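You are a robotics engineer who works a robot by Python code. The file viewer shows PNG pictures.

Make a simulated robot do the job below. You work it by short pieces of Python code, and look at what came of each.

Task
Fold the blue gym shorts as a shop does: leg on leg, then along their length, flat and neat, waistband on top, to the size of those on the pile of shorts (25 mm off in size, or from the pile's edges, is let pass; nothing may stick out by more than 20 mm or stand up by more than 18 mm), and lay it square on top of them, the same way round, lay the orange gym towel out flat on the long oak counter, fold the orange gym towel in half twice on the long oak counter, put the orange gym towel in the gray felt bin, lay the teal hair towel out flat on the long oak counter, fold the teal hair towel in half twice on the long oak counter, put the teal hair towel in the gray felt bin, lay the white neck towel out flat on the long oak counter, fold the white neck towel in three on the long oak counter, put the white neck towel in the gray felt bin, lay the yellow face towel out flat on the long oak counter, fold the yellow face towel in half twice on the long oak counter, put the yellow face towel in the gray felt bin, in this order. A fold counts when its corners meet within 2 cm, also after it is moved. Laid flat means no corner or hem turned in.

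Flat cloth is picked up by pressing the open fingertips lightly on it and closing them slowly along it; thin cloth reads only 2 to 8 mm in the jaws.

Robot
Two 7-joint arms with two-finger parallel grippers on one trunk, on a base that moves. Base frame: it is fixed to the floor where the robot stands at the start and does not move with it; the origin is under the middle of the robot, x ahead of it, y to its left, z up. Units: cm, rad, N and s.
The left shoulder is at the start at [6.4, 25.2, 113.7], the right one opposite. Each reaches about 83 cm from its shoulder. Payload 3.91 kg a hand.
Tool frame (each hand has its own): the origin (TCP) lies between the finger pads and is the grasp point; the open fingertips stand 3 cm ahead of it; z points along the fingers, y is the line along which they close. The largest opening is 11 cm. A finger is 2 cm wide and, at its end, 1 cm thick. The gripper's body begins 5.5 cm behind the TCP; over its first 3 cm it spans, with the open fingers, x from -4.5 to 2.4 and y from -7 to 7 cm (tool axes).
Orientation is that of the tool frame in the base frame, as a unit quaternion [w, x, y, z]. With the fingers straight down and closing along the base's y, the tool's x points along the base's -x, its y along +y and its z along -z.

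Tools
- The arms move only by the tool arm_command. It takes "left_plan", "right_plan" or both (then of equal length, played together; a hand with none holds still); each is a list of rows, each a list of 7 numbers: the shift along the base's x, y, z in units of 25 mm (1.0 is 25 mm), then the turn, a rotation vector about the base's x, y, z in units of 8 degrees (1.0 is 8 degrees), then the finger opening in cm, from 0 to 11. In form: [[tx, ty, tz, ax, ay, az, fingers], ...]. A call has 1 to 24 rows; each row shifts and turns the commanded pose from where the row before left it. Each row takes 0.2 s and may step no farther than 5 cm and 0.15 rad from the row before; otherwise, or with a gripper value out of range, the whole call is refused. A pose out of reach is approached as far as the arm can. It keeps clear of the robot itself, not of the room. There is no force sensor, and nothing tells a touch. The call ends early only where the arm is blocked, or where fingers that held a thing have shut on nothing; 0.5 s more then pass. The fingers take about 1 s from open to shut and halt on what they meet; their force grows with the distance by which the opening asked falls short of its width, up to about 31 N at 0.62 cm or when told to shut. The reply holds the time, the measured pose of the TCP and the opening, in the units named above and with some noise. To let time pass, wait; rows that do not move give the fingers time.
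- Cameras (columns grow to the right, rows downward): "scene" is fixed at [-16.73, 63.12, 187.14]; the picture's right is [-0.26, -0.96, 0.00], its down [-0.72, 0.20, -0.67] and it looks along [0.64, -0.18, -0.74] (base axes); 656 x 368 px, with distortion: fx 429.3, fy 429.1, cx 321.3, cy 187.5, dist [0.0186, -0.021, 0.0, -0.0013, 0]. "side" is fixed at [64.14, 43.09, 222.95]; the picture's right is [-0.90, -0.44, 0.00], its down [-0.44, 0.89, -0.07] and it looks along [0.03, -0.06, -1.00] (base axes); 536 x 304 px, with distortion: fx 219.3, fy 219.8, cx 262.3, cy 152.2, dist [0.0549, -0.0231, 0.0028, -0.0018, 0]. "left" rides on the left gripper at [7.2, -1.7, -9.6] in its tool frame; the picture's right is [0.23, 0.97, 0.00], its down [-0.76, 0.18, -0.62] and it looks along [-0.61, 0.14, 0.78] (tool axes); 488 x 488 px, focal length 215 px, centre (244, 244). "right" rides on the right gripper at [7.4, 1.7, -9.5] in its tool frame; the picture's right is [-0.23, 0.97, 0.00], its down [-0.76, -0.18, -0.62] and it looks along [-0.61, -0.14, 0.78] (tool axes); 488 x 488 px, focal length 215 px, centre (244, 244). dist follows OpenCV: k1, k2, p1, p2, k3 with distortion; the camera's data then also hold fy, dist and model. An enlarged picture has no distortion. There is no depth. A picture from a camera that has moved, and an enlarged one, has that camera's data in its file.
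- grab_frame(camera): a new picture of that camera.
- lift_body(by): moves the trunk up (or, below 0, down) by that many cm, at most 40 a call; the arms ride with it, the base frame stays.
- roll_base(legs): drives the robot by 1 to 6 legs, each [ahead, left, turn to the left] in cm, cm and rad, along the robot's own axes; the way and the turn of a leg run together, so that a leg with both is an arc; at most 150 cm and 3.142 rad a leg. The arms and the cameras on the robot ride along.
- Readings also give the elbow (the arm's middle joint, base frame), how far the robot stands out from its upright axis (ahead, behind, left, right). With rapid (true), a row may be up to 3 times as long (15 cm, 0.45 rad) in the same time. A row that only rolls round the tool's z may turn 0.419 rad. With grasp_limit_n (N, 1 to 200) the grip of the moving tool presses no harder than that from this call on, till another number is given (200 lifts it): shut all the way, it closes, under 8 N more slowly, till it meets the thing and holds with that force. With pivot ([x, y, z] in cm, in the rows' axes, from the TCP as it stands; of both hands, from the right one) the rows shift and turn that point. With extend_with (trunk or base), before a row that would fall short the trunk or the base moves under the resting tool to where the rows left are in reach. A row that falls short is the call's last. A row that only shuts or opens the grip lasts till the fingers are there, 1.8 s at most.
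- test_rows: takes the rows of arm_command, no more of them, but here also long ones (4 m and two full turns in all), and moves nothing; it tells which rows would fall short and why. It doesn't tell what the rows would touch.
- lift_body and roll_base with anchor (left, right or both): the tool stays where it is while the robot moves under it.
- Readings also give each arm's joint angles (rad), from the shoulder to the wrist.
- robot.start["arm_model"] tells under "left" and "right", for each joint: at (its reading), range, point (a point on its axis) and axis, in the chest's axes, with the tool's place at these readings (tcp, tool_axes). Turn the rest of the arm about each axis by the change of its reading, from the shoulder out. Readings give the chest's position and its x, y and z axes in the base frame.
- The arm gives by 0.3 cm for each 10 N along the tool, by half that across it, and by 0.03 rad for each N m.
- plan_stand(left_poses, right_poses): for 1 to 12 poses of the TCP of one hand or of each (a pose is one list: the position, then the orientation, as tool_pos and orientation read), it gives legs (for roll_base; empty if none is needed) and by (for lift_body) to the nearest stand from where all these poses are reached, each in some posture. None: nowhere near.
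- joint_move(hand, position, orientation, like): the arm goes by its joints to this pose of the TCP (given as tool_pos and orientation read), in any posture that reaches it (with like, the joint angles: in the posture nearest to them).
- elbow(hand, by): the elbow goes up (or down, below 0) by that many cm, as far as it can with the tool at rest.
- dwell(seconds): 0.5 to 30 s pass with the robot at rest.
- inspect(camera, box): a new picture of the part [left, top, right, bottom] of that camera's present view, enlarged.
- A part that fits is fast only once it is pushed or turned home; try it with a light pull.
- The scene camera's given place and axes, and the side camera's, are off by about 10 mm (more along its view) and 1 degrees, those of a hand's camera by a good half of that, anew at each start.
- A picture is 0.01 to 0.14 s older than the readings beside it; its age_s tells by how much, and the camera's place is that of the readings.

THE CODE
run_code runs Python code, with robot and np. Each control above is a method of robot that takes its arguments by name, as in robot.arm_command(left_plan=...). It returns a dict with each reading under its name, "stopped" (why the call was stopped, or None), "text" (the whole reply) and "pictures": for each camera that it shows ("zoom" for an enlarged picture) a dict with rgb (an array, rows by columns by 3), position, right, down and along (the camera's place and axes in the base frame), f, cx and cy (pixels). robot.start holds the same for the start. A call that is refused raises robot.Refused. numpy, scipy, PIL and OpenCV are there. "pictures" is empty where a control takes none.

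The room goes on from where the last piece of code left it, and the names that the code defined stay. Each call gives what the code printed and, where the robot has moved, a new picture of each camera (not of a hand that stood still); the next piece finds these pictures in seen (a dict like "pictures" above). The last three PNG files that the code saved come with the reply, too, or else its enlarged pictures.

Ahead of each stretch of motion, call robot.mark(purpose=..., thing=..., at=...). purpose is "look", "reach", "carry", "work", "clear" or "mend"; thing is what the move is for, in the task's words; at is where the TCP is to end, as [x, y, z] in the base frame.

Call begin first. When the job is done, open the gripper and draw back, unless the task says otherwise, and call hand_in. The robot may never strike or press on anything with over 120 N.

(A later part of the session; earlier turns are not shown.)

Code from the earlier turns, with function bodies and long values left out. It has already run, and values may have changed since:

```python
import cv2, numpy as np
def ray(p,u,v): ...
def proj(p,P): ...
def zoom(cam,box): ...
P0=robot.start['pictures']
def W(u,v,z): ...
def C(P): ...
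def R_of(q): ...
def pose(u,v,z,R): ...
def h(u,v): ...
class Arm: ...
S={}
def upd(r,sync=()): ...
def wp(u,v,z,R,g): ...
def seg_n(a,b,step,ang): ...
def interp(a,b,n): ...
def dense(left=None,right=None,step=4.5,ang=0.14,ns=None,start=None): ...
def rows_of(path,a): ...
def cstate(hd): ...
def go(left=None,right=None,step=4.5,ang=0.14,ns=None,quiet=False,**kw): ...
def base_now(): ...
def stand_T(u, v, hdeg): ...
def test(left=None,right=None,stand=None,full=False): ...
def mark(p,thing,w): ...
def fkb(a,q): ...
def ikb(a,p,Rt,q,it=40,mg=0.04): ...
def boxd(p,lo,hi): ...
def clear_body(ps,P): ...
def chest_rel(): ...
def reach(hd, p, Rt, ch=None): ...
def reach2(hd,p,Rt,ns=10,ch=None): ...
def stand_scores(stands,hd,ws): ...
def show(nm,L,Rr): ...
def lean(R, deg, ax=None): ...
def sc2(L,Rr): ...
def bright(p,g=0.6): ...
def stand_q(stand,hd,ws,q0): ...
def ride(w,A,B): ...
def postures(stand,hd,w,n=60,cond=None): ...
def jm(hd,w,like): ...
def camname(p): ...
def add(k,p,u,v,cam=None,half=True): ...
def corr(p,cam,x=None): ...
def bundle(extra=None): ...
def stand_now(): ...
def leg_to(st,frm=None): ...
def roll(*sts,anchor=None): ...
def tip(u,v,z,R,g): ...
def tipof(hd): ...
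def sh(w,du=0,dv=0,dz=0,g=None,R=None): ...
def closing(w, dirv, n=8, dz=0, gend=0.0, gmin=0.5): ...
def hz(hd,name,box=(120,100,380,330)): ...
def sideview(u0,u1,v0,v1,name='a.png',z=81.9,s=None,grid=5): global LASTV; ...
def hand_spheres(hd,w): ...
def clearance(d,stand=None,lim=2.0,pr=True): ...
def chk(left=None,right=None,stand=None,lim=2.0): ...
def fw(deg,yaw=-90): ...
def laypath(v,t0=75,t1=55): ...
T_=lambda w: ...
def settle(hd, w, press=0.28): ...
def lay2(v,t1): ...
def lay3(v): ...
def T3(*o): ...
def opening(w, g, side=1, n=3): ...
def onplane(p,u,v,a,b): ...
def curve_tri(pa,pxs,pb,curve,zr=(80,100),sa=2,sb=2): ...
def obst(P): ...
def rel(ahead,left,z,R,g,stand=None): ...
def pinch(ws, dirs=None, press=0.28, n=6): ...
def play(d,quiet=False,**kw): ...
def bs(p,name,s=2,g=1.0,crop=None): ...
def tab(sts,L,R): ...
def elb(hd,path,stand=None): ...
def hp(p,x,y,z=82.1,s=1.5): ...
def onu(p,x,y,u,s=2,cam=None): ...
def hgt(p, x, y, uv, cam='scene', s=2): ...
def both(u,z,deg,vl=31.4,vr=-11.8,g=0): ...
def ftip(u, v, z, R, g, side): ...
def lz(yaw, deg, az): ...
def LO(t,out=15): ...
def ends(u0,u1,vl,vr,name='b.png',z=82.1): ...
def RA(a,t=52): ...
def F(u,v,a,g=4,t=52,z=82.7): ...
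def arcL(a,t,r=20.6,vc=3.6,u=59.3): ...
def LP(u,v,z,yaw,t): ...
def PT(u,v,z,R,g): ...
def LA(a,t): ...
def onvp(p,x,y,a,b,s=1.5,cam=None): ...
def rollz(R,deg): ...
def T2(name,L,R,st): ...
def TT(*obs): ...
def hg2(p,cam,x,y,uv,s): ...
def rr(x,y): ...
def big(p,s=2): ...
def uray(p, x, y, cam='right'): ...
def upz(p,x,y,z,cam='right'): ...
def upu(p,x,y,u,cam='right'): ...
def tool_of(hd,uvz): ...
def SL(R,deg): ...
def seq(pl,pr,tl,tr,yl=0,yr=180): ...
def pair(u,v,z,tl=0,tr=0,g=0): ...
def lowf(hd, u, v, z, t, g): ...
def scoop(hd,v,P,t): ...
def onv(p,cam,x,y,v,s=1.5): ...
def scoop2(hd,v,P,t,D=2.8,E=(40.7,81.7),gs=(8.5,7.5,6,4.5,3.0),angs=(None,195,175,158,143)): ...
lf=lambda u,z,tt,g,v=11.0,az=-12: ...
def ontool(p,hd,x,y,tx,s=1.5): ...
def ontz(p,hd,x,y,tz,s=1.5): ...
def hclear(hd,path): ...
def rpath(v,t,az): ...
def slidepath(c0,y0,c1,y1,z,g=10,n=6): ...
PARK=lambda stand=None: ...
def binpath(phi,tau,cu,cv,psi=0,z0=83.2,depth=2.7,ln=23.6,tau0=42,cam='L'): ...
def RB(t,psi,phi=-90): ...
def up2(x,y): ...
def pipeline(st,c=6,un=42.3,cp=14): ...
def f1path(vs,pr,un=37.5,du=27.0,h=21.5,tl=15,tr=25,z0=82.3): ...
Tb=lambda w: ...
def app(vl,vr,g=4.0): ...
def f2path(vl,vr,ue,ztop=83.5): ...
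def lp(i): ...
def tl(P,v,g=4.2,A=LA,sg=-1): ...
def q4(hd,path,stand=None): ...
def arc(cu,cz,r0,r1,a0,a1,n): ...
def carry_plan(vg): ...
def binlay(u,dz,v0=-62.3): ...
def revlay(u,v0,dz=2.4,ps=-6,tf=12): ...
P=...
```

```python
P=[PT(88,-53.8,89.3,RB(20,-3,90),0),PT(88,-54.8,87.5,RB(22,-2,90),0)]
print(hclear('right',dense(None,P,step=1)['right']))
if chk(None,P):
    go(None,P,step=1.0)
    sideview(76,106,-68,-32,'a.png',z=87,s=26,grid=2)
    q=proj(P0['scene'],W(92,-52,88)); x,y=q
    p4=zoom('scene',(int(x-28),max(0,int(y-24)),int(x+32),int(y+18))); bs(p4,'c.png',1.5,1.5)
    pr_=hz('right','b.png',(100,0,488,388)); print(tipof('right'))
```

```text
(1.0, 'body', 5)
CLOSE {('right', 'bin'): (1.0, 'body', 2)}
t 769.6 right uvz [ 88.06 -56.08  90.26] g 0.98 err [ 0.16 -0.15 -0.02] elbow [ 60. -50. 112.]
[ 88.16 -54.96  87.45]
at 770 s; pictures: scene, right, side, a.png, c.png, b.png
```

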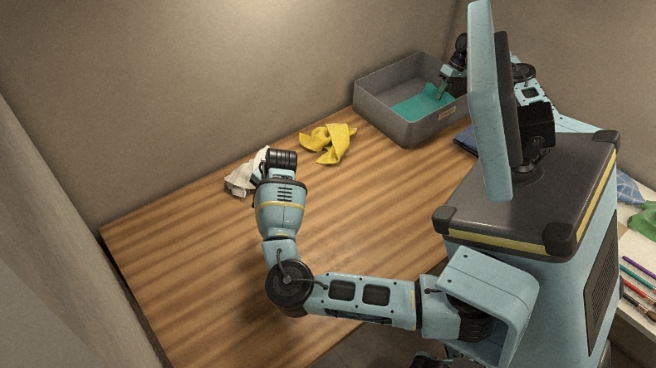

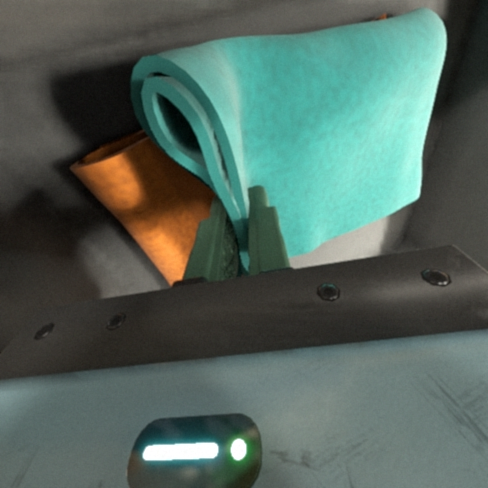

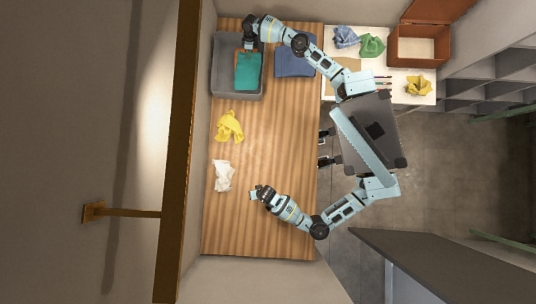

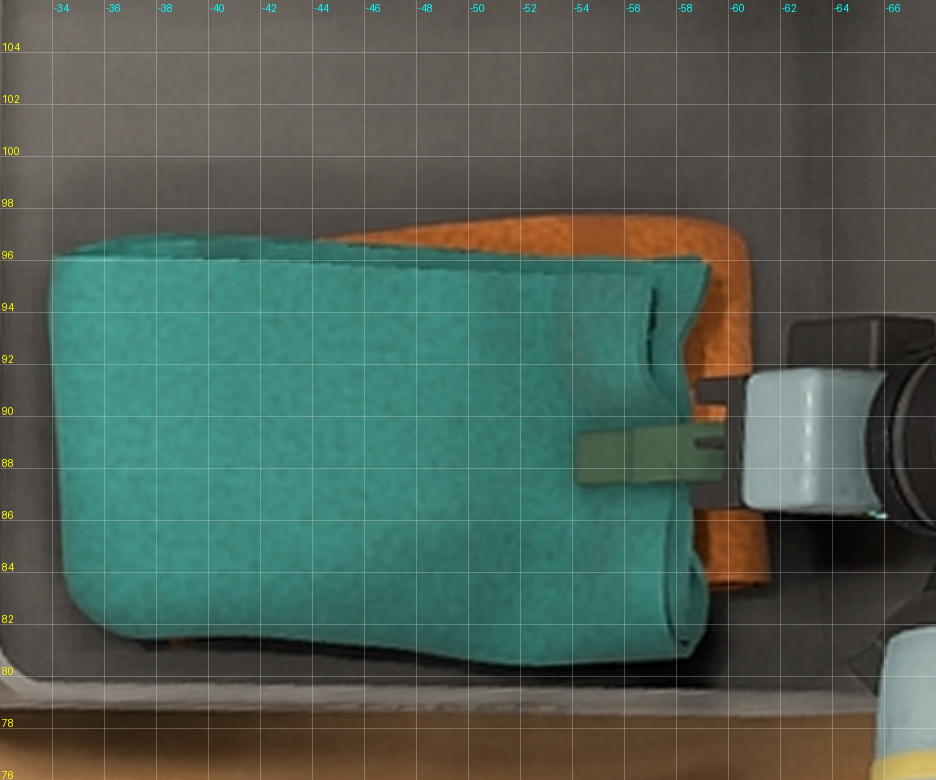

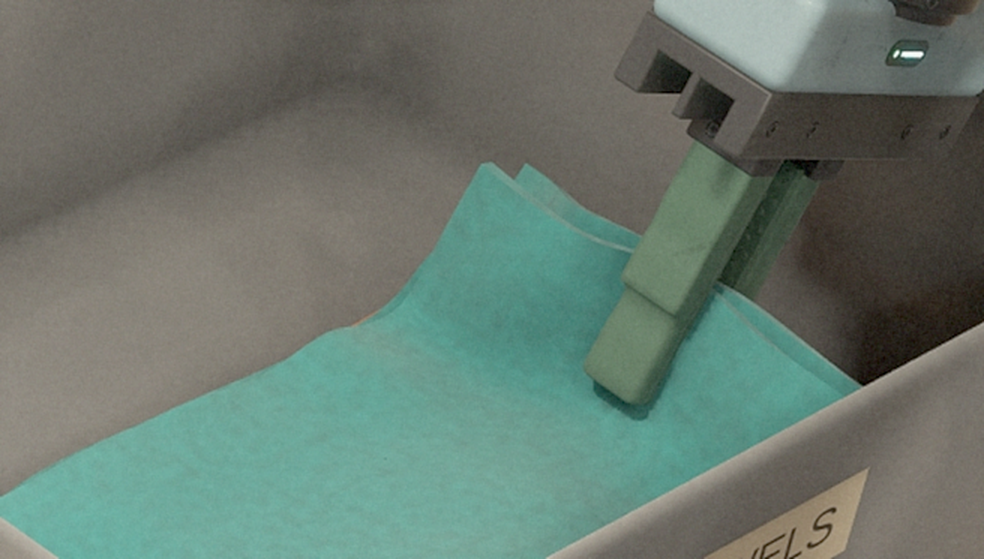

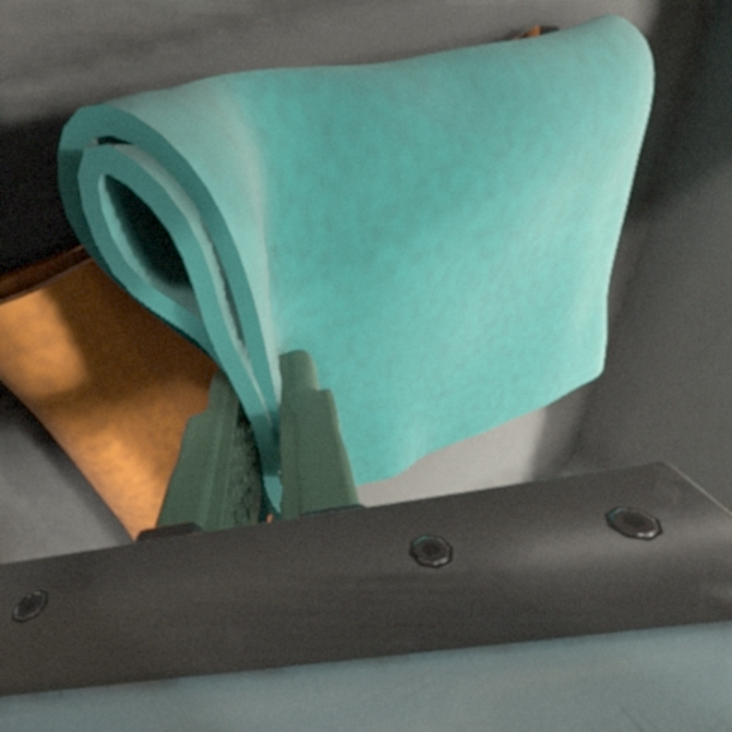

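```python
P=[ftip(88,-54.4,87.5,RB(17,-2,90),2.2,1),ftip(88,-54.5,87.3,RB(10,-2,90),3.6,1),ftip(88,-54.5,87.3,RB(5,-2,90),4.9,1)]
Q=[ftip(88,-54.4,90.5,RB(4,-2,90),4.9,1),PT(88.5,-55,98,RB(2,-8,90),4.9)]
print(hclear('right',dense(None,P+Q,step=1)['right']))
if chk(None,P+Q):
    mark('clear','teal hair towel',Q[-1]); go(None,P+Q,step=[1,1,1,1.5,3])
    sideview(76,106,-68,-32,'a.png',z=87,s=26,grid=2)
    q=proj(P0['scene'],W(92,-52,88)); x,y=q
    p4=zoom('scene',(int(x-28),max(0,int(y-24)),int(x+32),int(y+18))); bs(p4,'c.png',1.5,1.5)
    pr_=hz('right','b.png',(100,50,400,350))
```

```text
(0.9, 'body', 0)
CLOSE {('right', 'bin'): (0.9, 'body', 0)}
t 772.2 right uvz [ 88.27 -55.23 100.94] g 4.91 err [ 0.19 -0.13 -0.03] elbow [ 55. -54. 118.]
at 772 s; pictures: scene, right, side, a.png, c.png, b.png
```

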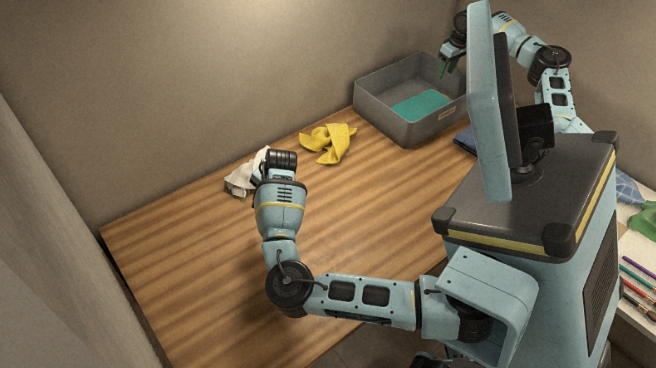

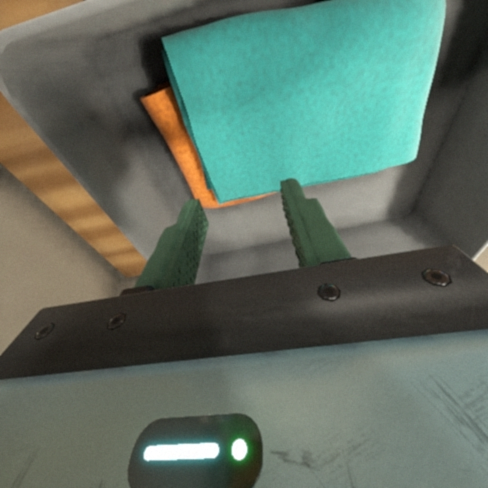

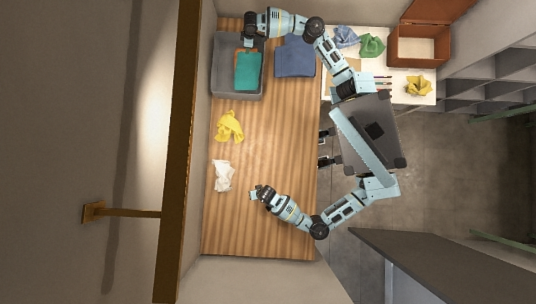

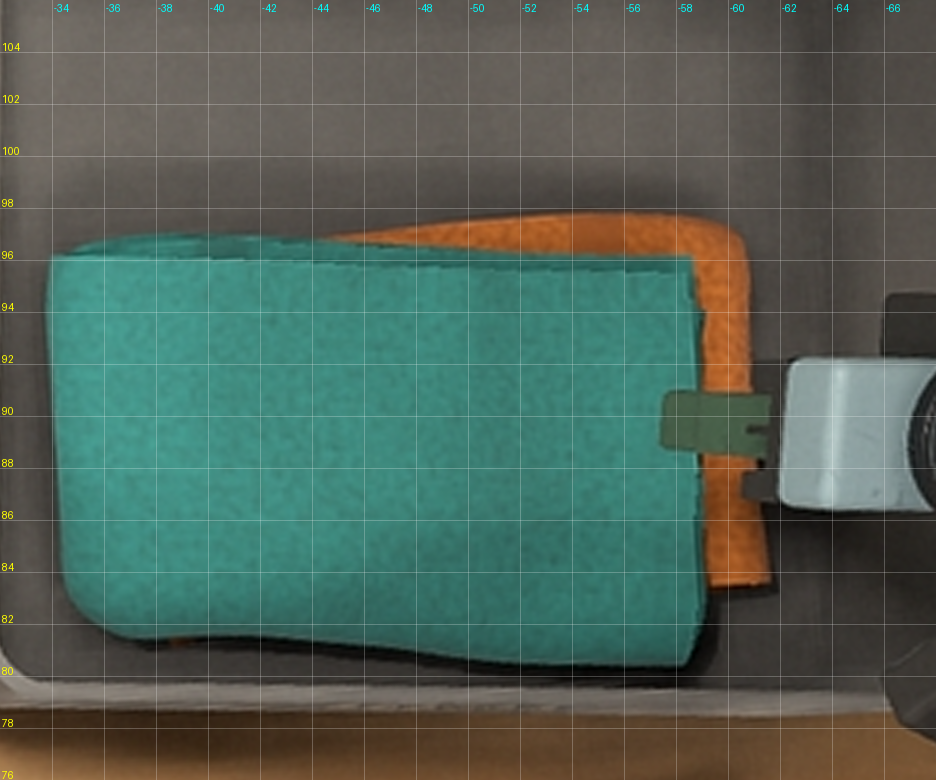

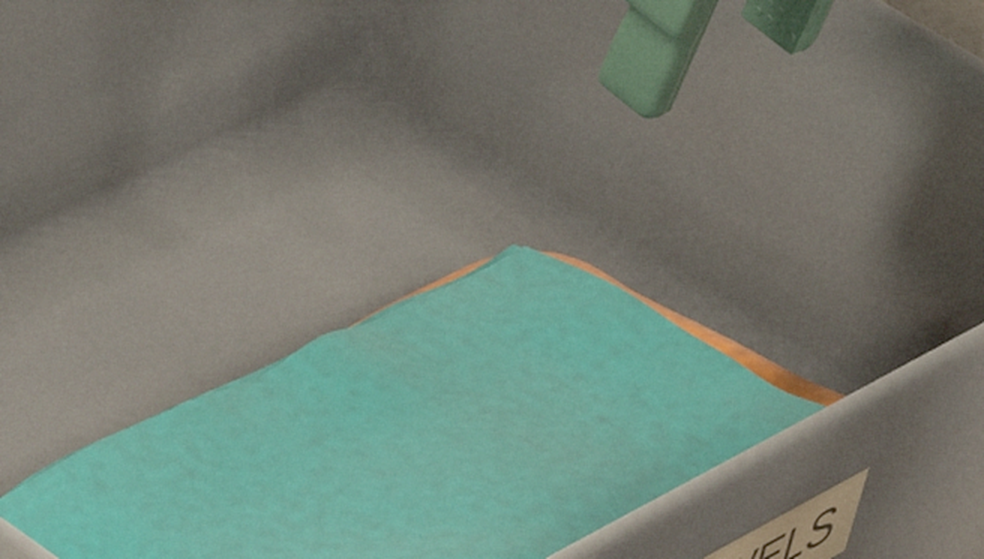

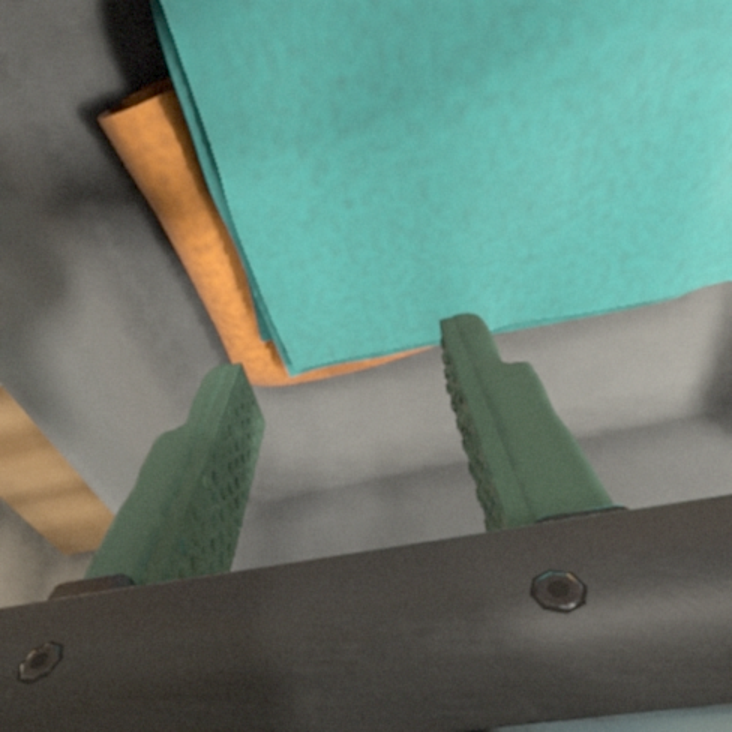

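```python
z1=zoom('right',(180,160,250,230)); bs(z1,'b.png',2,1.0)
sideview(90,100,-63,-54,'a.png',z=87,s=90,grid=1)
q=proj(P0['scene'],W(95,-58,87)); x,y=q
p4=zoom('scene',(int(x-10),int(y-7),int(x+12),int(y+7))); bs(p4,'c.png',1.5,1.3)
print(C(corr(z1,'right')['position']))
```

```text
[ 80.3913033  -53.91239161 109.00148667]
at 772 s; pictures: b.png, a.png, c.png
```

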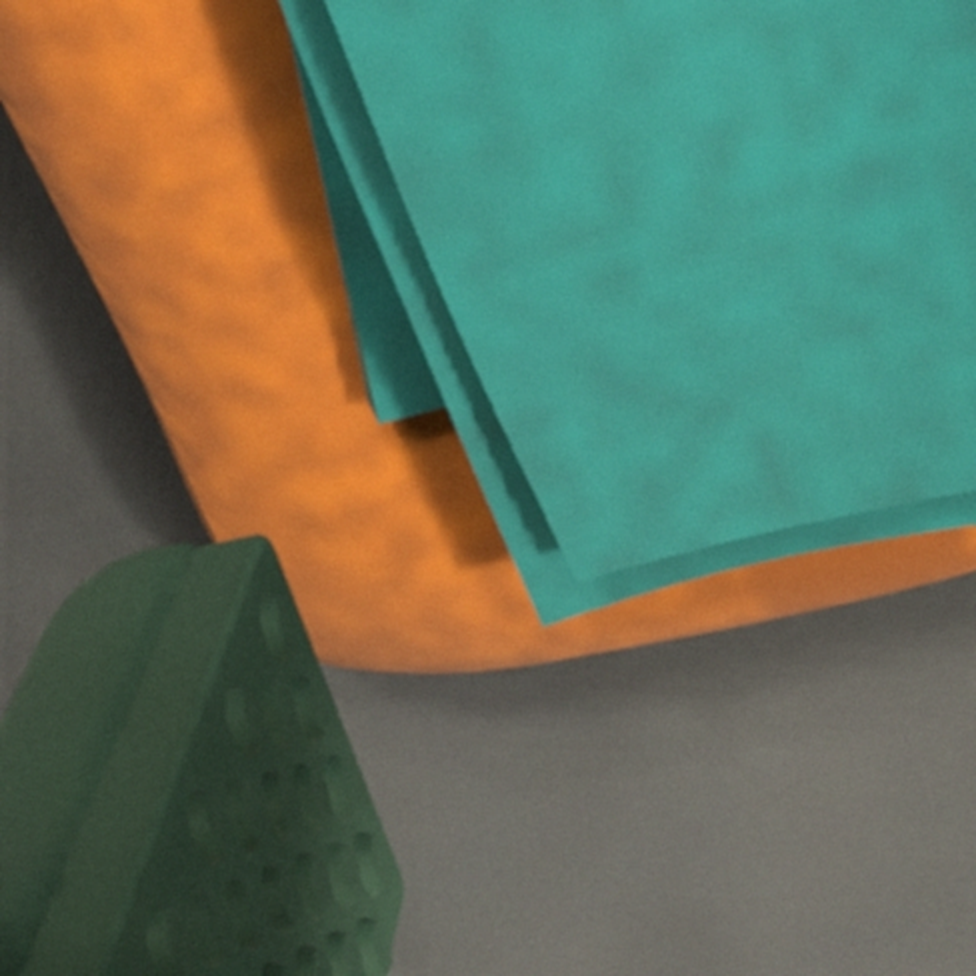

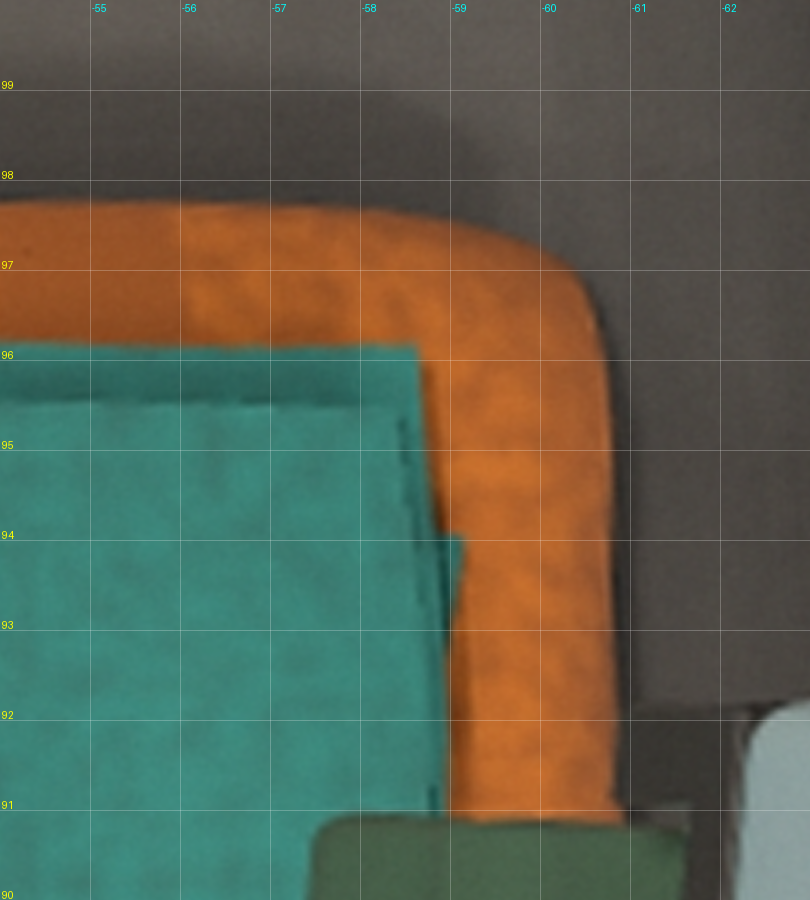

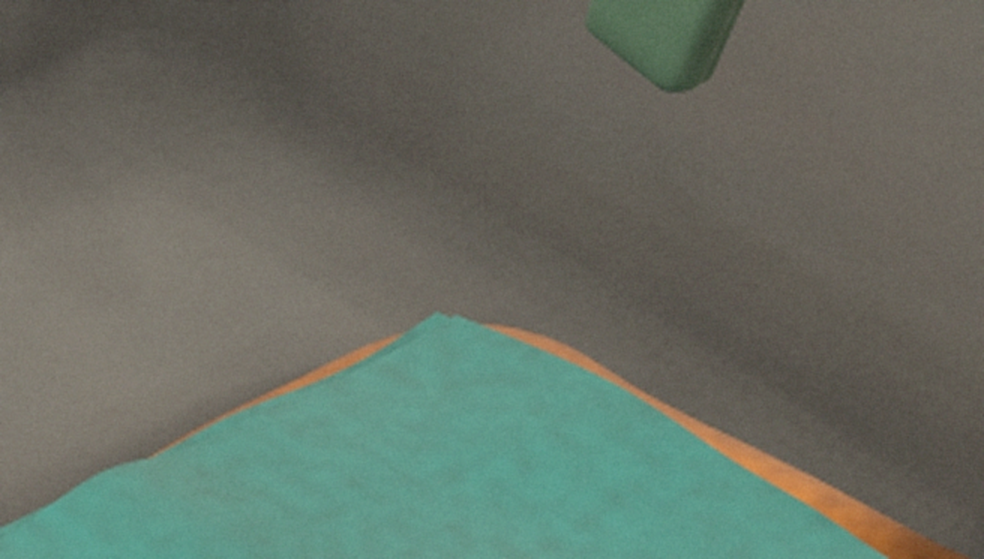

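```python
cs={}
for n,(x,y),uv in (('low',(382,422),(94.05,-59.15)),('fA',(545,624),(96.15,-58.65)),('fB',(578,578),(95.5,-58.4))):
    o1,d1=ray(corr(z1,'right'),(x+.5)/2-.5,(y+.5)/2-.5)
    o2=np.array(LASTV['tiles'][0]['position']); d2=W(*uv,87)-o2; d2/=np.linalg.norm(d2); d1=d1/np.linalg.norm(d1)
    t=np.linalg.lstsq(np.stack([d1,-d2],1),o2-o1,rcond=None)[0]; a=o1+t[0]*d1;b=o2+t[1]*d2
    cs[n]=C((a+b)/2); print(n,cs[n].round(2),np.linalg.norm(a-b).round(2))
for a,b in (('low','fA'),('low','fB'),('fA','fB')): print(a,b,np.linalg.norm(cs[a]-cs[b]).round(2))
```

```text
low [ 94.37 -60.57  84.24] 0.17
fA [ 96.4  -59.61  85.06] 0.17
fB [ 95.65 -59.05  85.6 ] 0.2
low fA 2.38
low fB 2.4
fA fB 1.08
at 772 s; pictures: none, as the robot has not moved
```

```python
Rm=RB(14,-2,90)
P=[ftip(92,-60.3,93,RB(10,-5,90),9,-1),ftip(93.6,-60.3,88.3,Rm,10.3,-1)]
print(hclear('right',dense(None,P+[ftip(93.6,-60.2,84.6,Rm,10.3,-1),ftip(95.5,-60,84.6,Rm,10.3,-1)],step=1)['right']), test(None,P+[ftip(93.6,-60.2,84.6,Rm,10.3,-1),ftip(95.8,-60,84.6,Rm,10.3,-1)]))
```

```text
(1.5, 'body', 14) right hand would fall short: row 2, 3, 4 (row 2: the arm is stretched; short by 4.3 cm and 0.087 rad; no clear posture reaches the last pose from here; it does with the b
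at 772 s; pictures: scene, side
```

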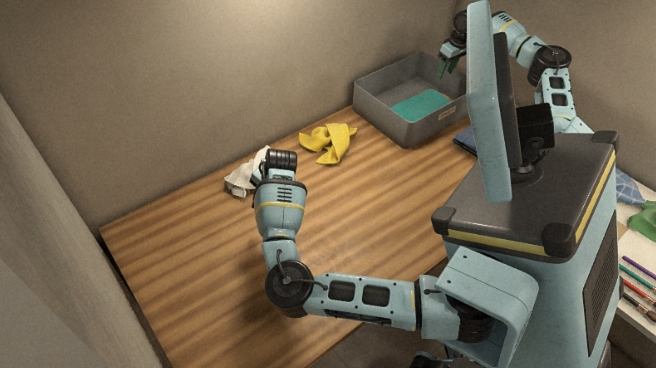

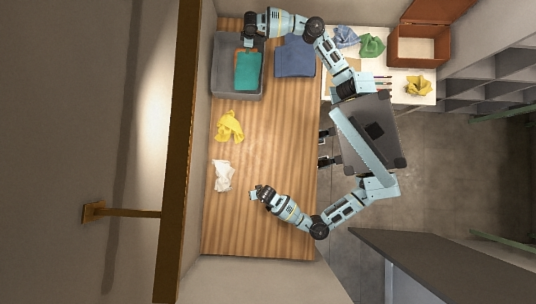

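```python
def lowpt(u,v,z,R,g,side=-1):
    # pose from the lowest corner of one fingertip (camera side corner, 0.35 from the pad face)
    return [W(u,v,z)-3*R[:,2]-side*R[:,1]*(g/2+0.3)-0.65*R[:,0],R,g]
for t in (14,10):
  for ps in (-14,-18,-22,-26):
    Rm=RB(t,ps,90)
    P=[lowpt(92,-60.3,92,Rm,9.5),lowpt(93.6,-60.3,88,Rm,10.5),lowpt(93.7,-60.3,84.6,Rm,10.5),lowpt(95.6,-60,84.4,Rm,10.5)]
    print(t,ps,hclear('right',dense(None,P,step=1)['right']), test(None,P)[:190])
```

```text
14 -14 (1.7, 'body', 15) right hand would fall short: row 4 (row 4: the arm is stretched; short by 1.2 cm and 0.0 rad; the last pose is in reach with the trunk moved by -5.0 cm; with extend_with 
14 -18 (1.5, 'cam', 15) every row is in reach
14 -22 (0.4, 'cam', 14) every row is in reach
14 -26 (-0.5, 'cam', 14) every row is in reach
10 -14 (2.3, 'cam', 15) every row is in reach
10 -18 (1.3, 'cam', 15) every row is in reach
10 -22 (0.3, 'cam', 15) every row is in reach
10 -26 (-0.6, 'cam', 15) every row is in reach
at 772 s; pictures: scene, side
```

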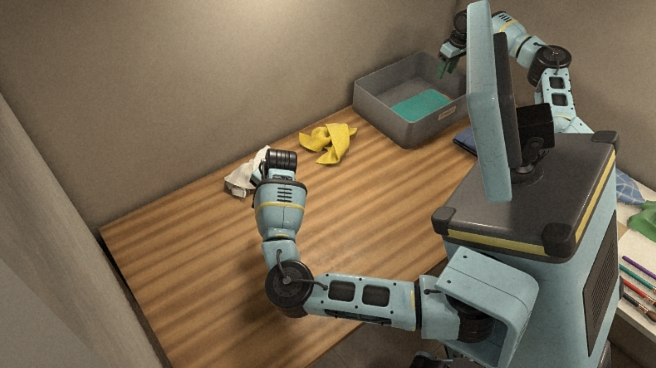

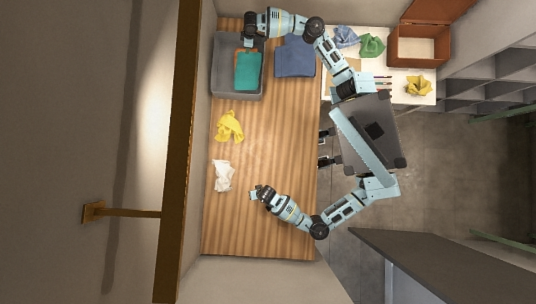

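```python
Rm=RB(13,-16,90)
P=[lowpt(92,-60,92,RB(10,-14,90),9.5),lowpt(93.6,-60.3,87.6,Rm,10.8)]
print(test(None,P+[lowpt(93.7,-60.3,84.6,Rm,10.8),lowpt(95.6,-60,84.4,Rm,10.8)]))
if chk(None,P):
    mark('mend','teal hair towel',lowpt(95.5,-60,85,Rm,10.8)); go(None,P,step=2.5)
    z2=zoom('right',(100,140,260,300)); bs(z2,'b.png',2,1.0)
    z3=zoom('right',(130,120,400,390)); bs(z3,'c.png',1.5,1.0)
```

```text
every row is in reach
t 773.7 right uvz [ 93.54 -55.5   91.82] g 10.79 err [ 0.15 -0.06 -0.05] elbow [ 59. -51. 113.]
at 774 s; pictures: scene, right, side, b.png, c.png
```

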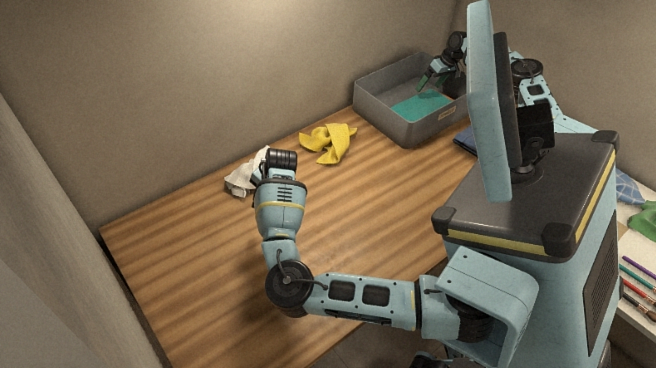

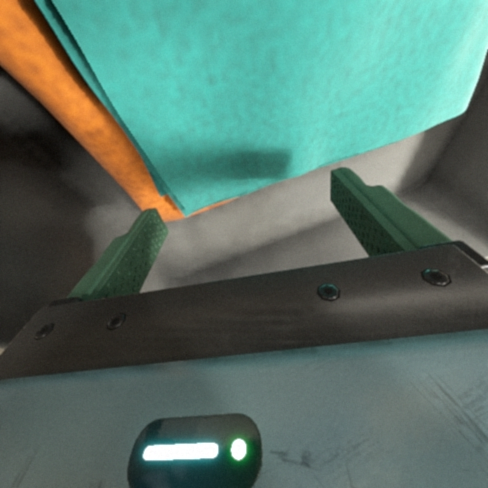

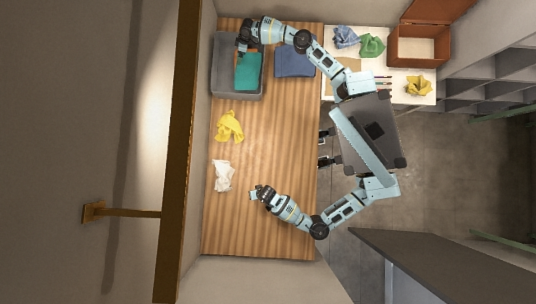

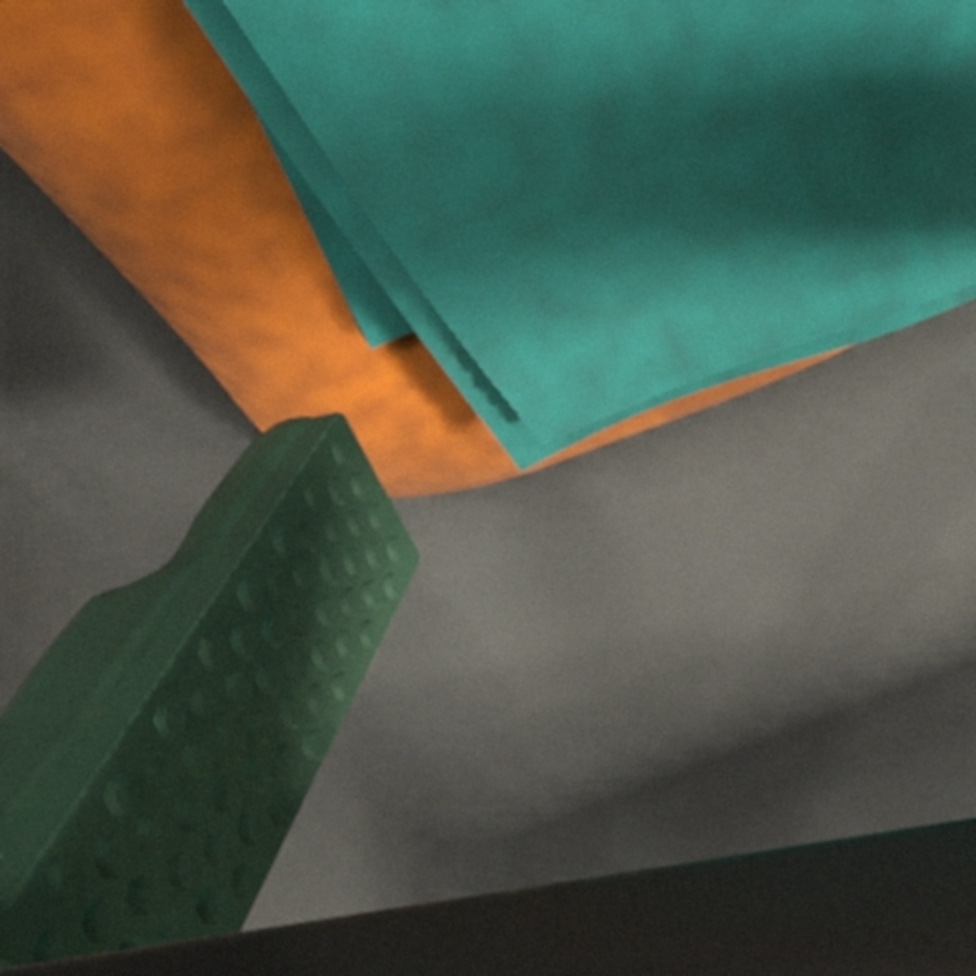

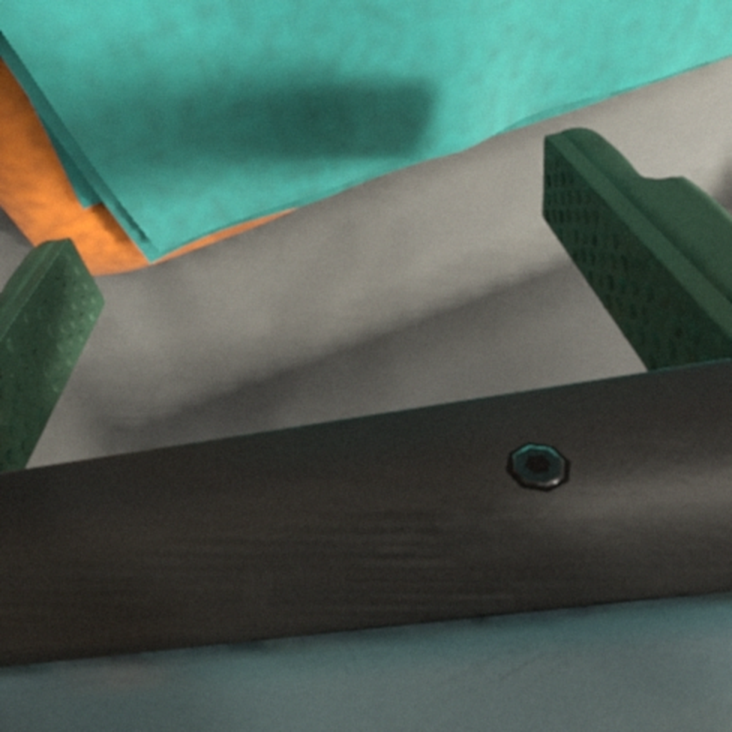

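```python
def T2(*obs):
    A=np.zeros((3,3));b=np.zeros(3)
    for p,cam,x,y,s in obs:
        o,d=ray(corr(p,cam),(x+.5)/s-.5,(y+.5)/s-.5); d=d/np.linalg.norm(d); M=np.eye(3)-np.outer(d,d); A+=M;b+=M@o
    return C(np.linalg.solve(A,b)).round(2)
lo=T2((z1,'right',382,422,2),(z2,'right',372,348,2)); fa=T2((z1,'right',545,624,2),(z2,'right',523,470,2)); fb=T2((z1,'right',578,578,2),(z2,'right',535,440,2))
print(lo,fa,fb,np.linalg.norm(lo-fa),np.linalg.norm((lo-fa)[:2]))
print('finger corners in tool',ontz(z2,'right',343,413,3,2),ontz(z2,'right',418,556,3,2))
R=R_of(S['right_orientation']);p=np.array(S['right_tool_pos'])
for a in (ontz(z2,'right',343,413,3,2),ontz(z2,'right',418,556,3,2)): print(C(p+R@a).round(2))
for (x,y) in ((400,315),(330,222)): print('fA hem',hp(corr(z2,'right'),x,y,fa[2],2))
for (x,y) in ((320,250),): print('low hem',hp(corr(z2,'right'),x,y,lo[2],2))
```

```text
[ 94.4  -60.44  84.17] [ 96.03 -59.32  85.55] [ 95.49 -58.88  85.73] 2.411576248017045 1.9777006851391794
finger corners in tool [ 1.55 -5.34  3.  ] [-0.29 -5.38  3.  ]
[ 92.89 -59.96  87.4 ]
[ 94.66 -60.11  87.89]
fA hem [ 93.26230837 -59.41043214]
fA hem [ 91.92880297 -59.47360757]
low hem [ 92.9639752 -60.181229 ]
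at 774 s; pictures: none, as the robot has not moved
```

```python
P=[lowpt(94.3,-60.2,85.4,Rm,10.8),lowpt(94.35,-60.15,84.4,Rm,10.8)]
print(hclear('right',P))
go(None,P,step=[1.2,0.5])
z2=zoom('right',(100,130,230,260)); bs(z2,'b.png',2,1.2)
```

```text
(2.1, 'body', 1)
t 775.0 right uvz [ 94.28 -55.46  88.65] g 10.79 err [ 0.13 -0.17 -0.02] elbow [ 60. -50. 111.]
at 775 s; pictures: scene, right, side, b.png
```

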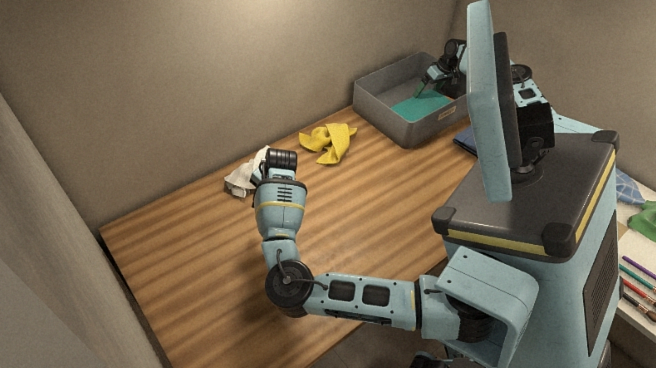

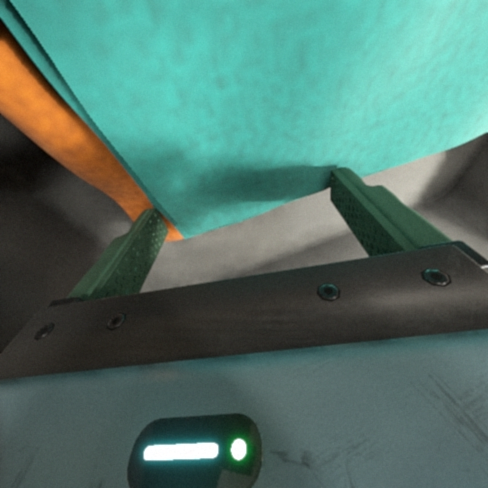

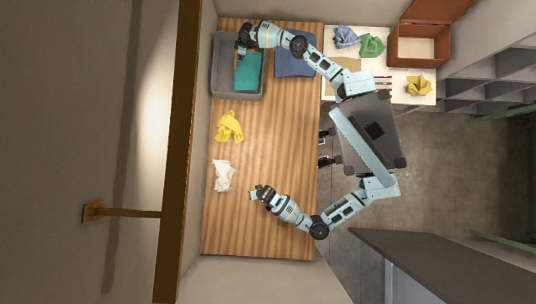

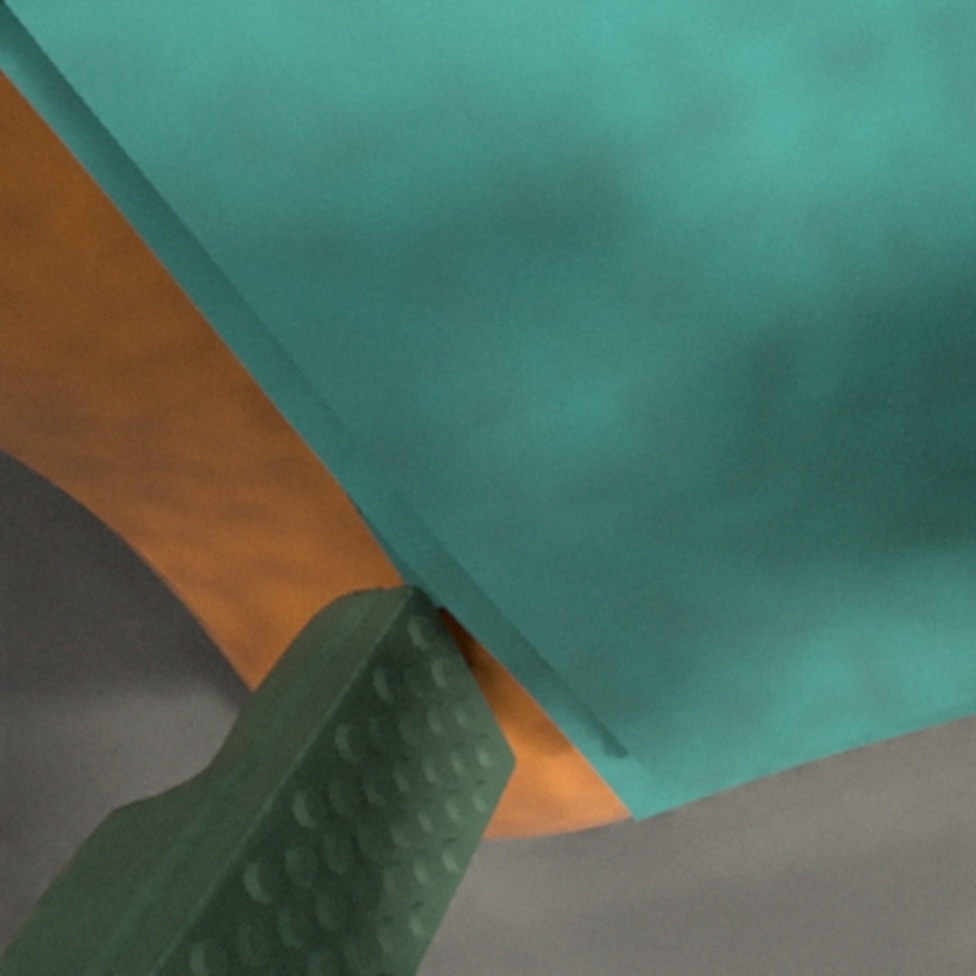

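```python
P=[lowpt(94.6,-59.7,84.35,Rm,10.8),lowpt(96.0,-59.55,84.35,Rm,10.8)]
Q=[lowpt(96.0,-59.8,85.5,Rm,10.8),lowpt(95,-60,88.5,Rm,10.5)]
print(test(None,P+Q))
go(None,P,step=0.35)
z4=zoom('right',(100,130,230,260)); bs(z4,'a.png',1.5,1.2)
go(None,Q,step=[0.7,1.6])
z5=zoom('right',(110,130,240,260)); bs(z5,'b.png',2,1.2)
sideview(90,100,-63,-54,'c.png',z=87,s=70,grid=1)
```

```text
every row is in reach
t 777.1 right uvz [ 95.79 -54.68  88.53] g 10.79 err [-0.    0.   -0.09] elbow [ 63. -45. 110.]
t 778.4 right uvz [ 94.97 -55.42  92.7 ] g 10.49 err [ 0.18 -0.14 -0.03] elbow [ 61. -49. 112.]
at 778 s; pictures: scene, right, side, a.png, b.png, c.png
```

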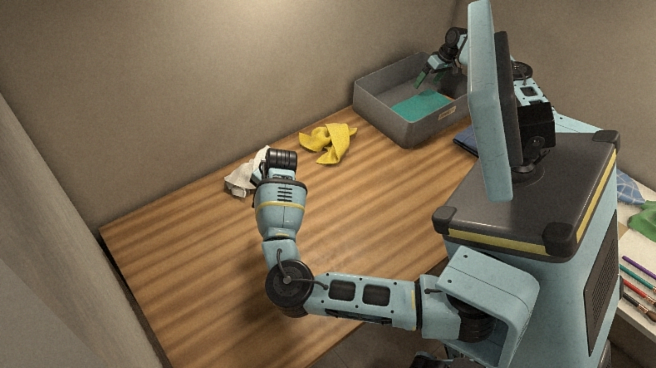

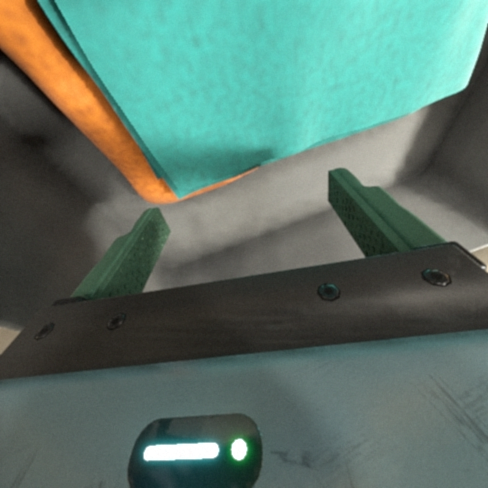

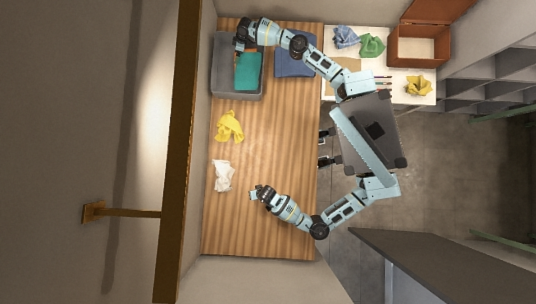

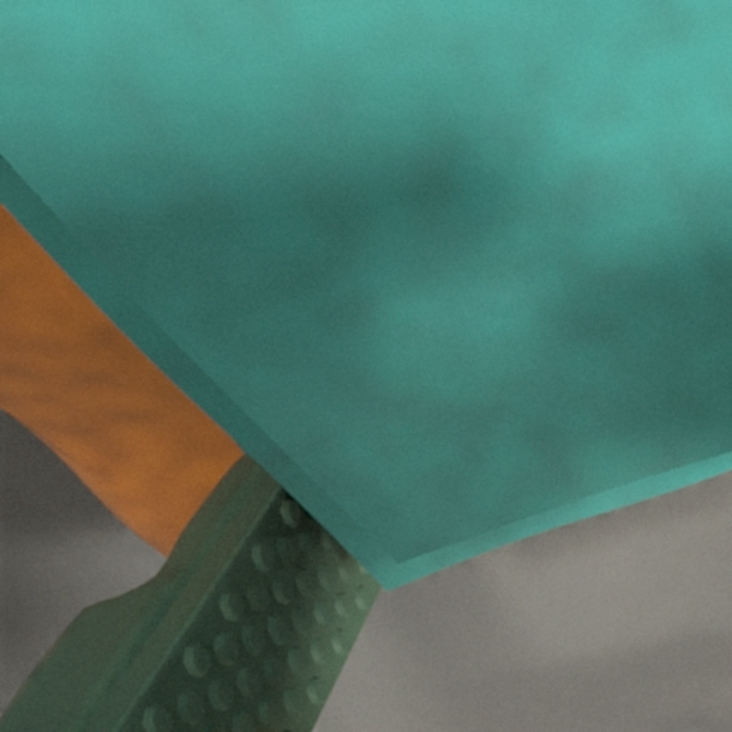

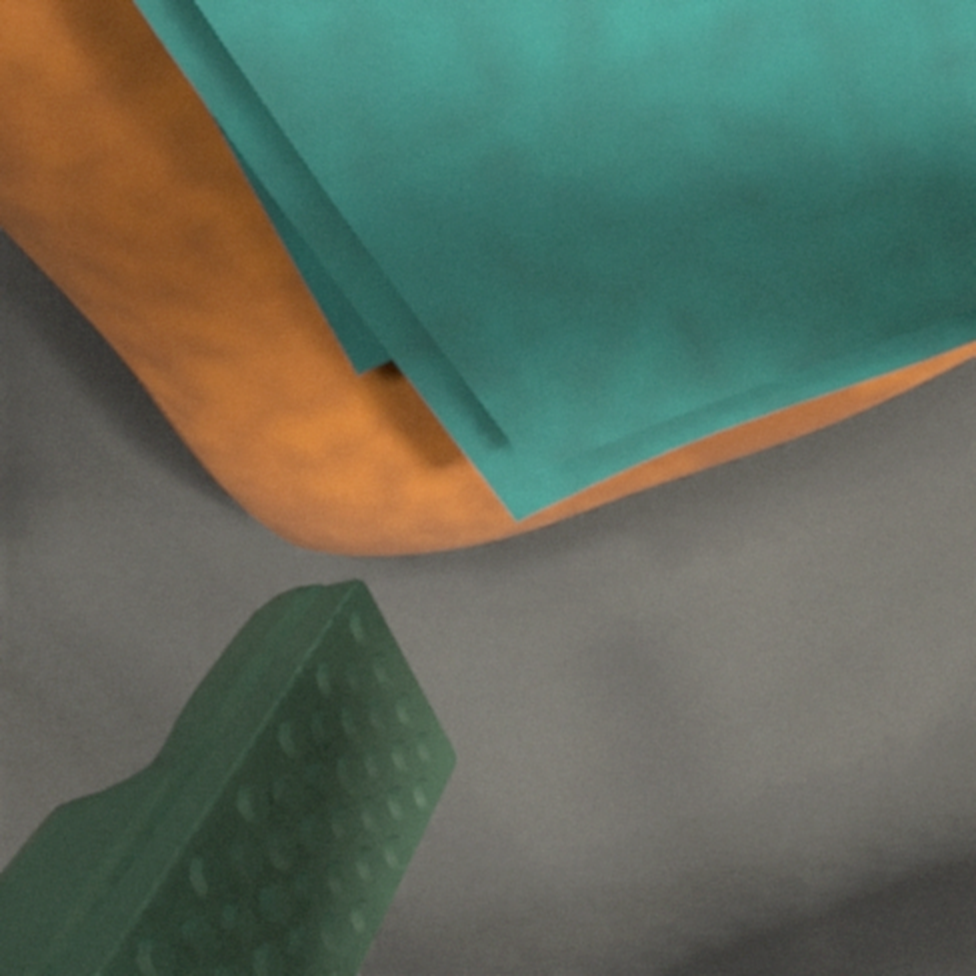

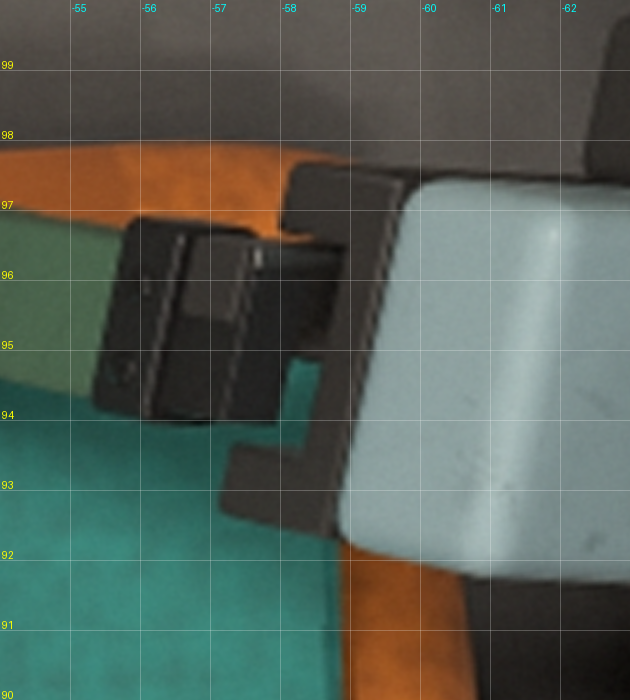

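```python
q=corr(z5,'right')
l=hp(q,360,373,84.17,2);a=hp(q,520,520,85.55,2);b=hp(q,535,480,85.73,2)
print(l,a,b,np.linalg.norm(l-a),np.linalg.norm(l-b), C(q['position']))
print(T2((z1,'right',382,422,2),(z5,'right',360,373,2)),T2((z1,'right',545,624,2),(z5,'right',520,520,2)))
z6=zoom('right',(20,0,488,260)); bs(z6,'b.png',2,0.9)
q=proj(P0['scene'],W(91,-47,87)); x,y=q
p4=zoom('scene',(int(x-36),int(y-22),int(x+40),int(y+22))); bs(p4,'c.png',1.5,0.9)
```

```text
[ 94.9718382  -59.98644882] [ 96.3390919  -59.03910397] [ 95.82803125 -58.6403752 ] 1.663383588124315 1.5952995780713515 [ 86.08278594 -55.38156397  99.7783579 ]
[103.63 -64.69  68.32] [ 94.34 -58.58  88.19]
at 778 s; pictures: b.png, c.png
```

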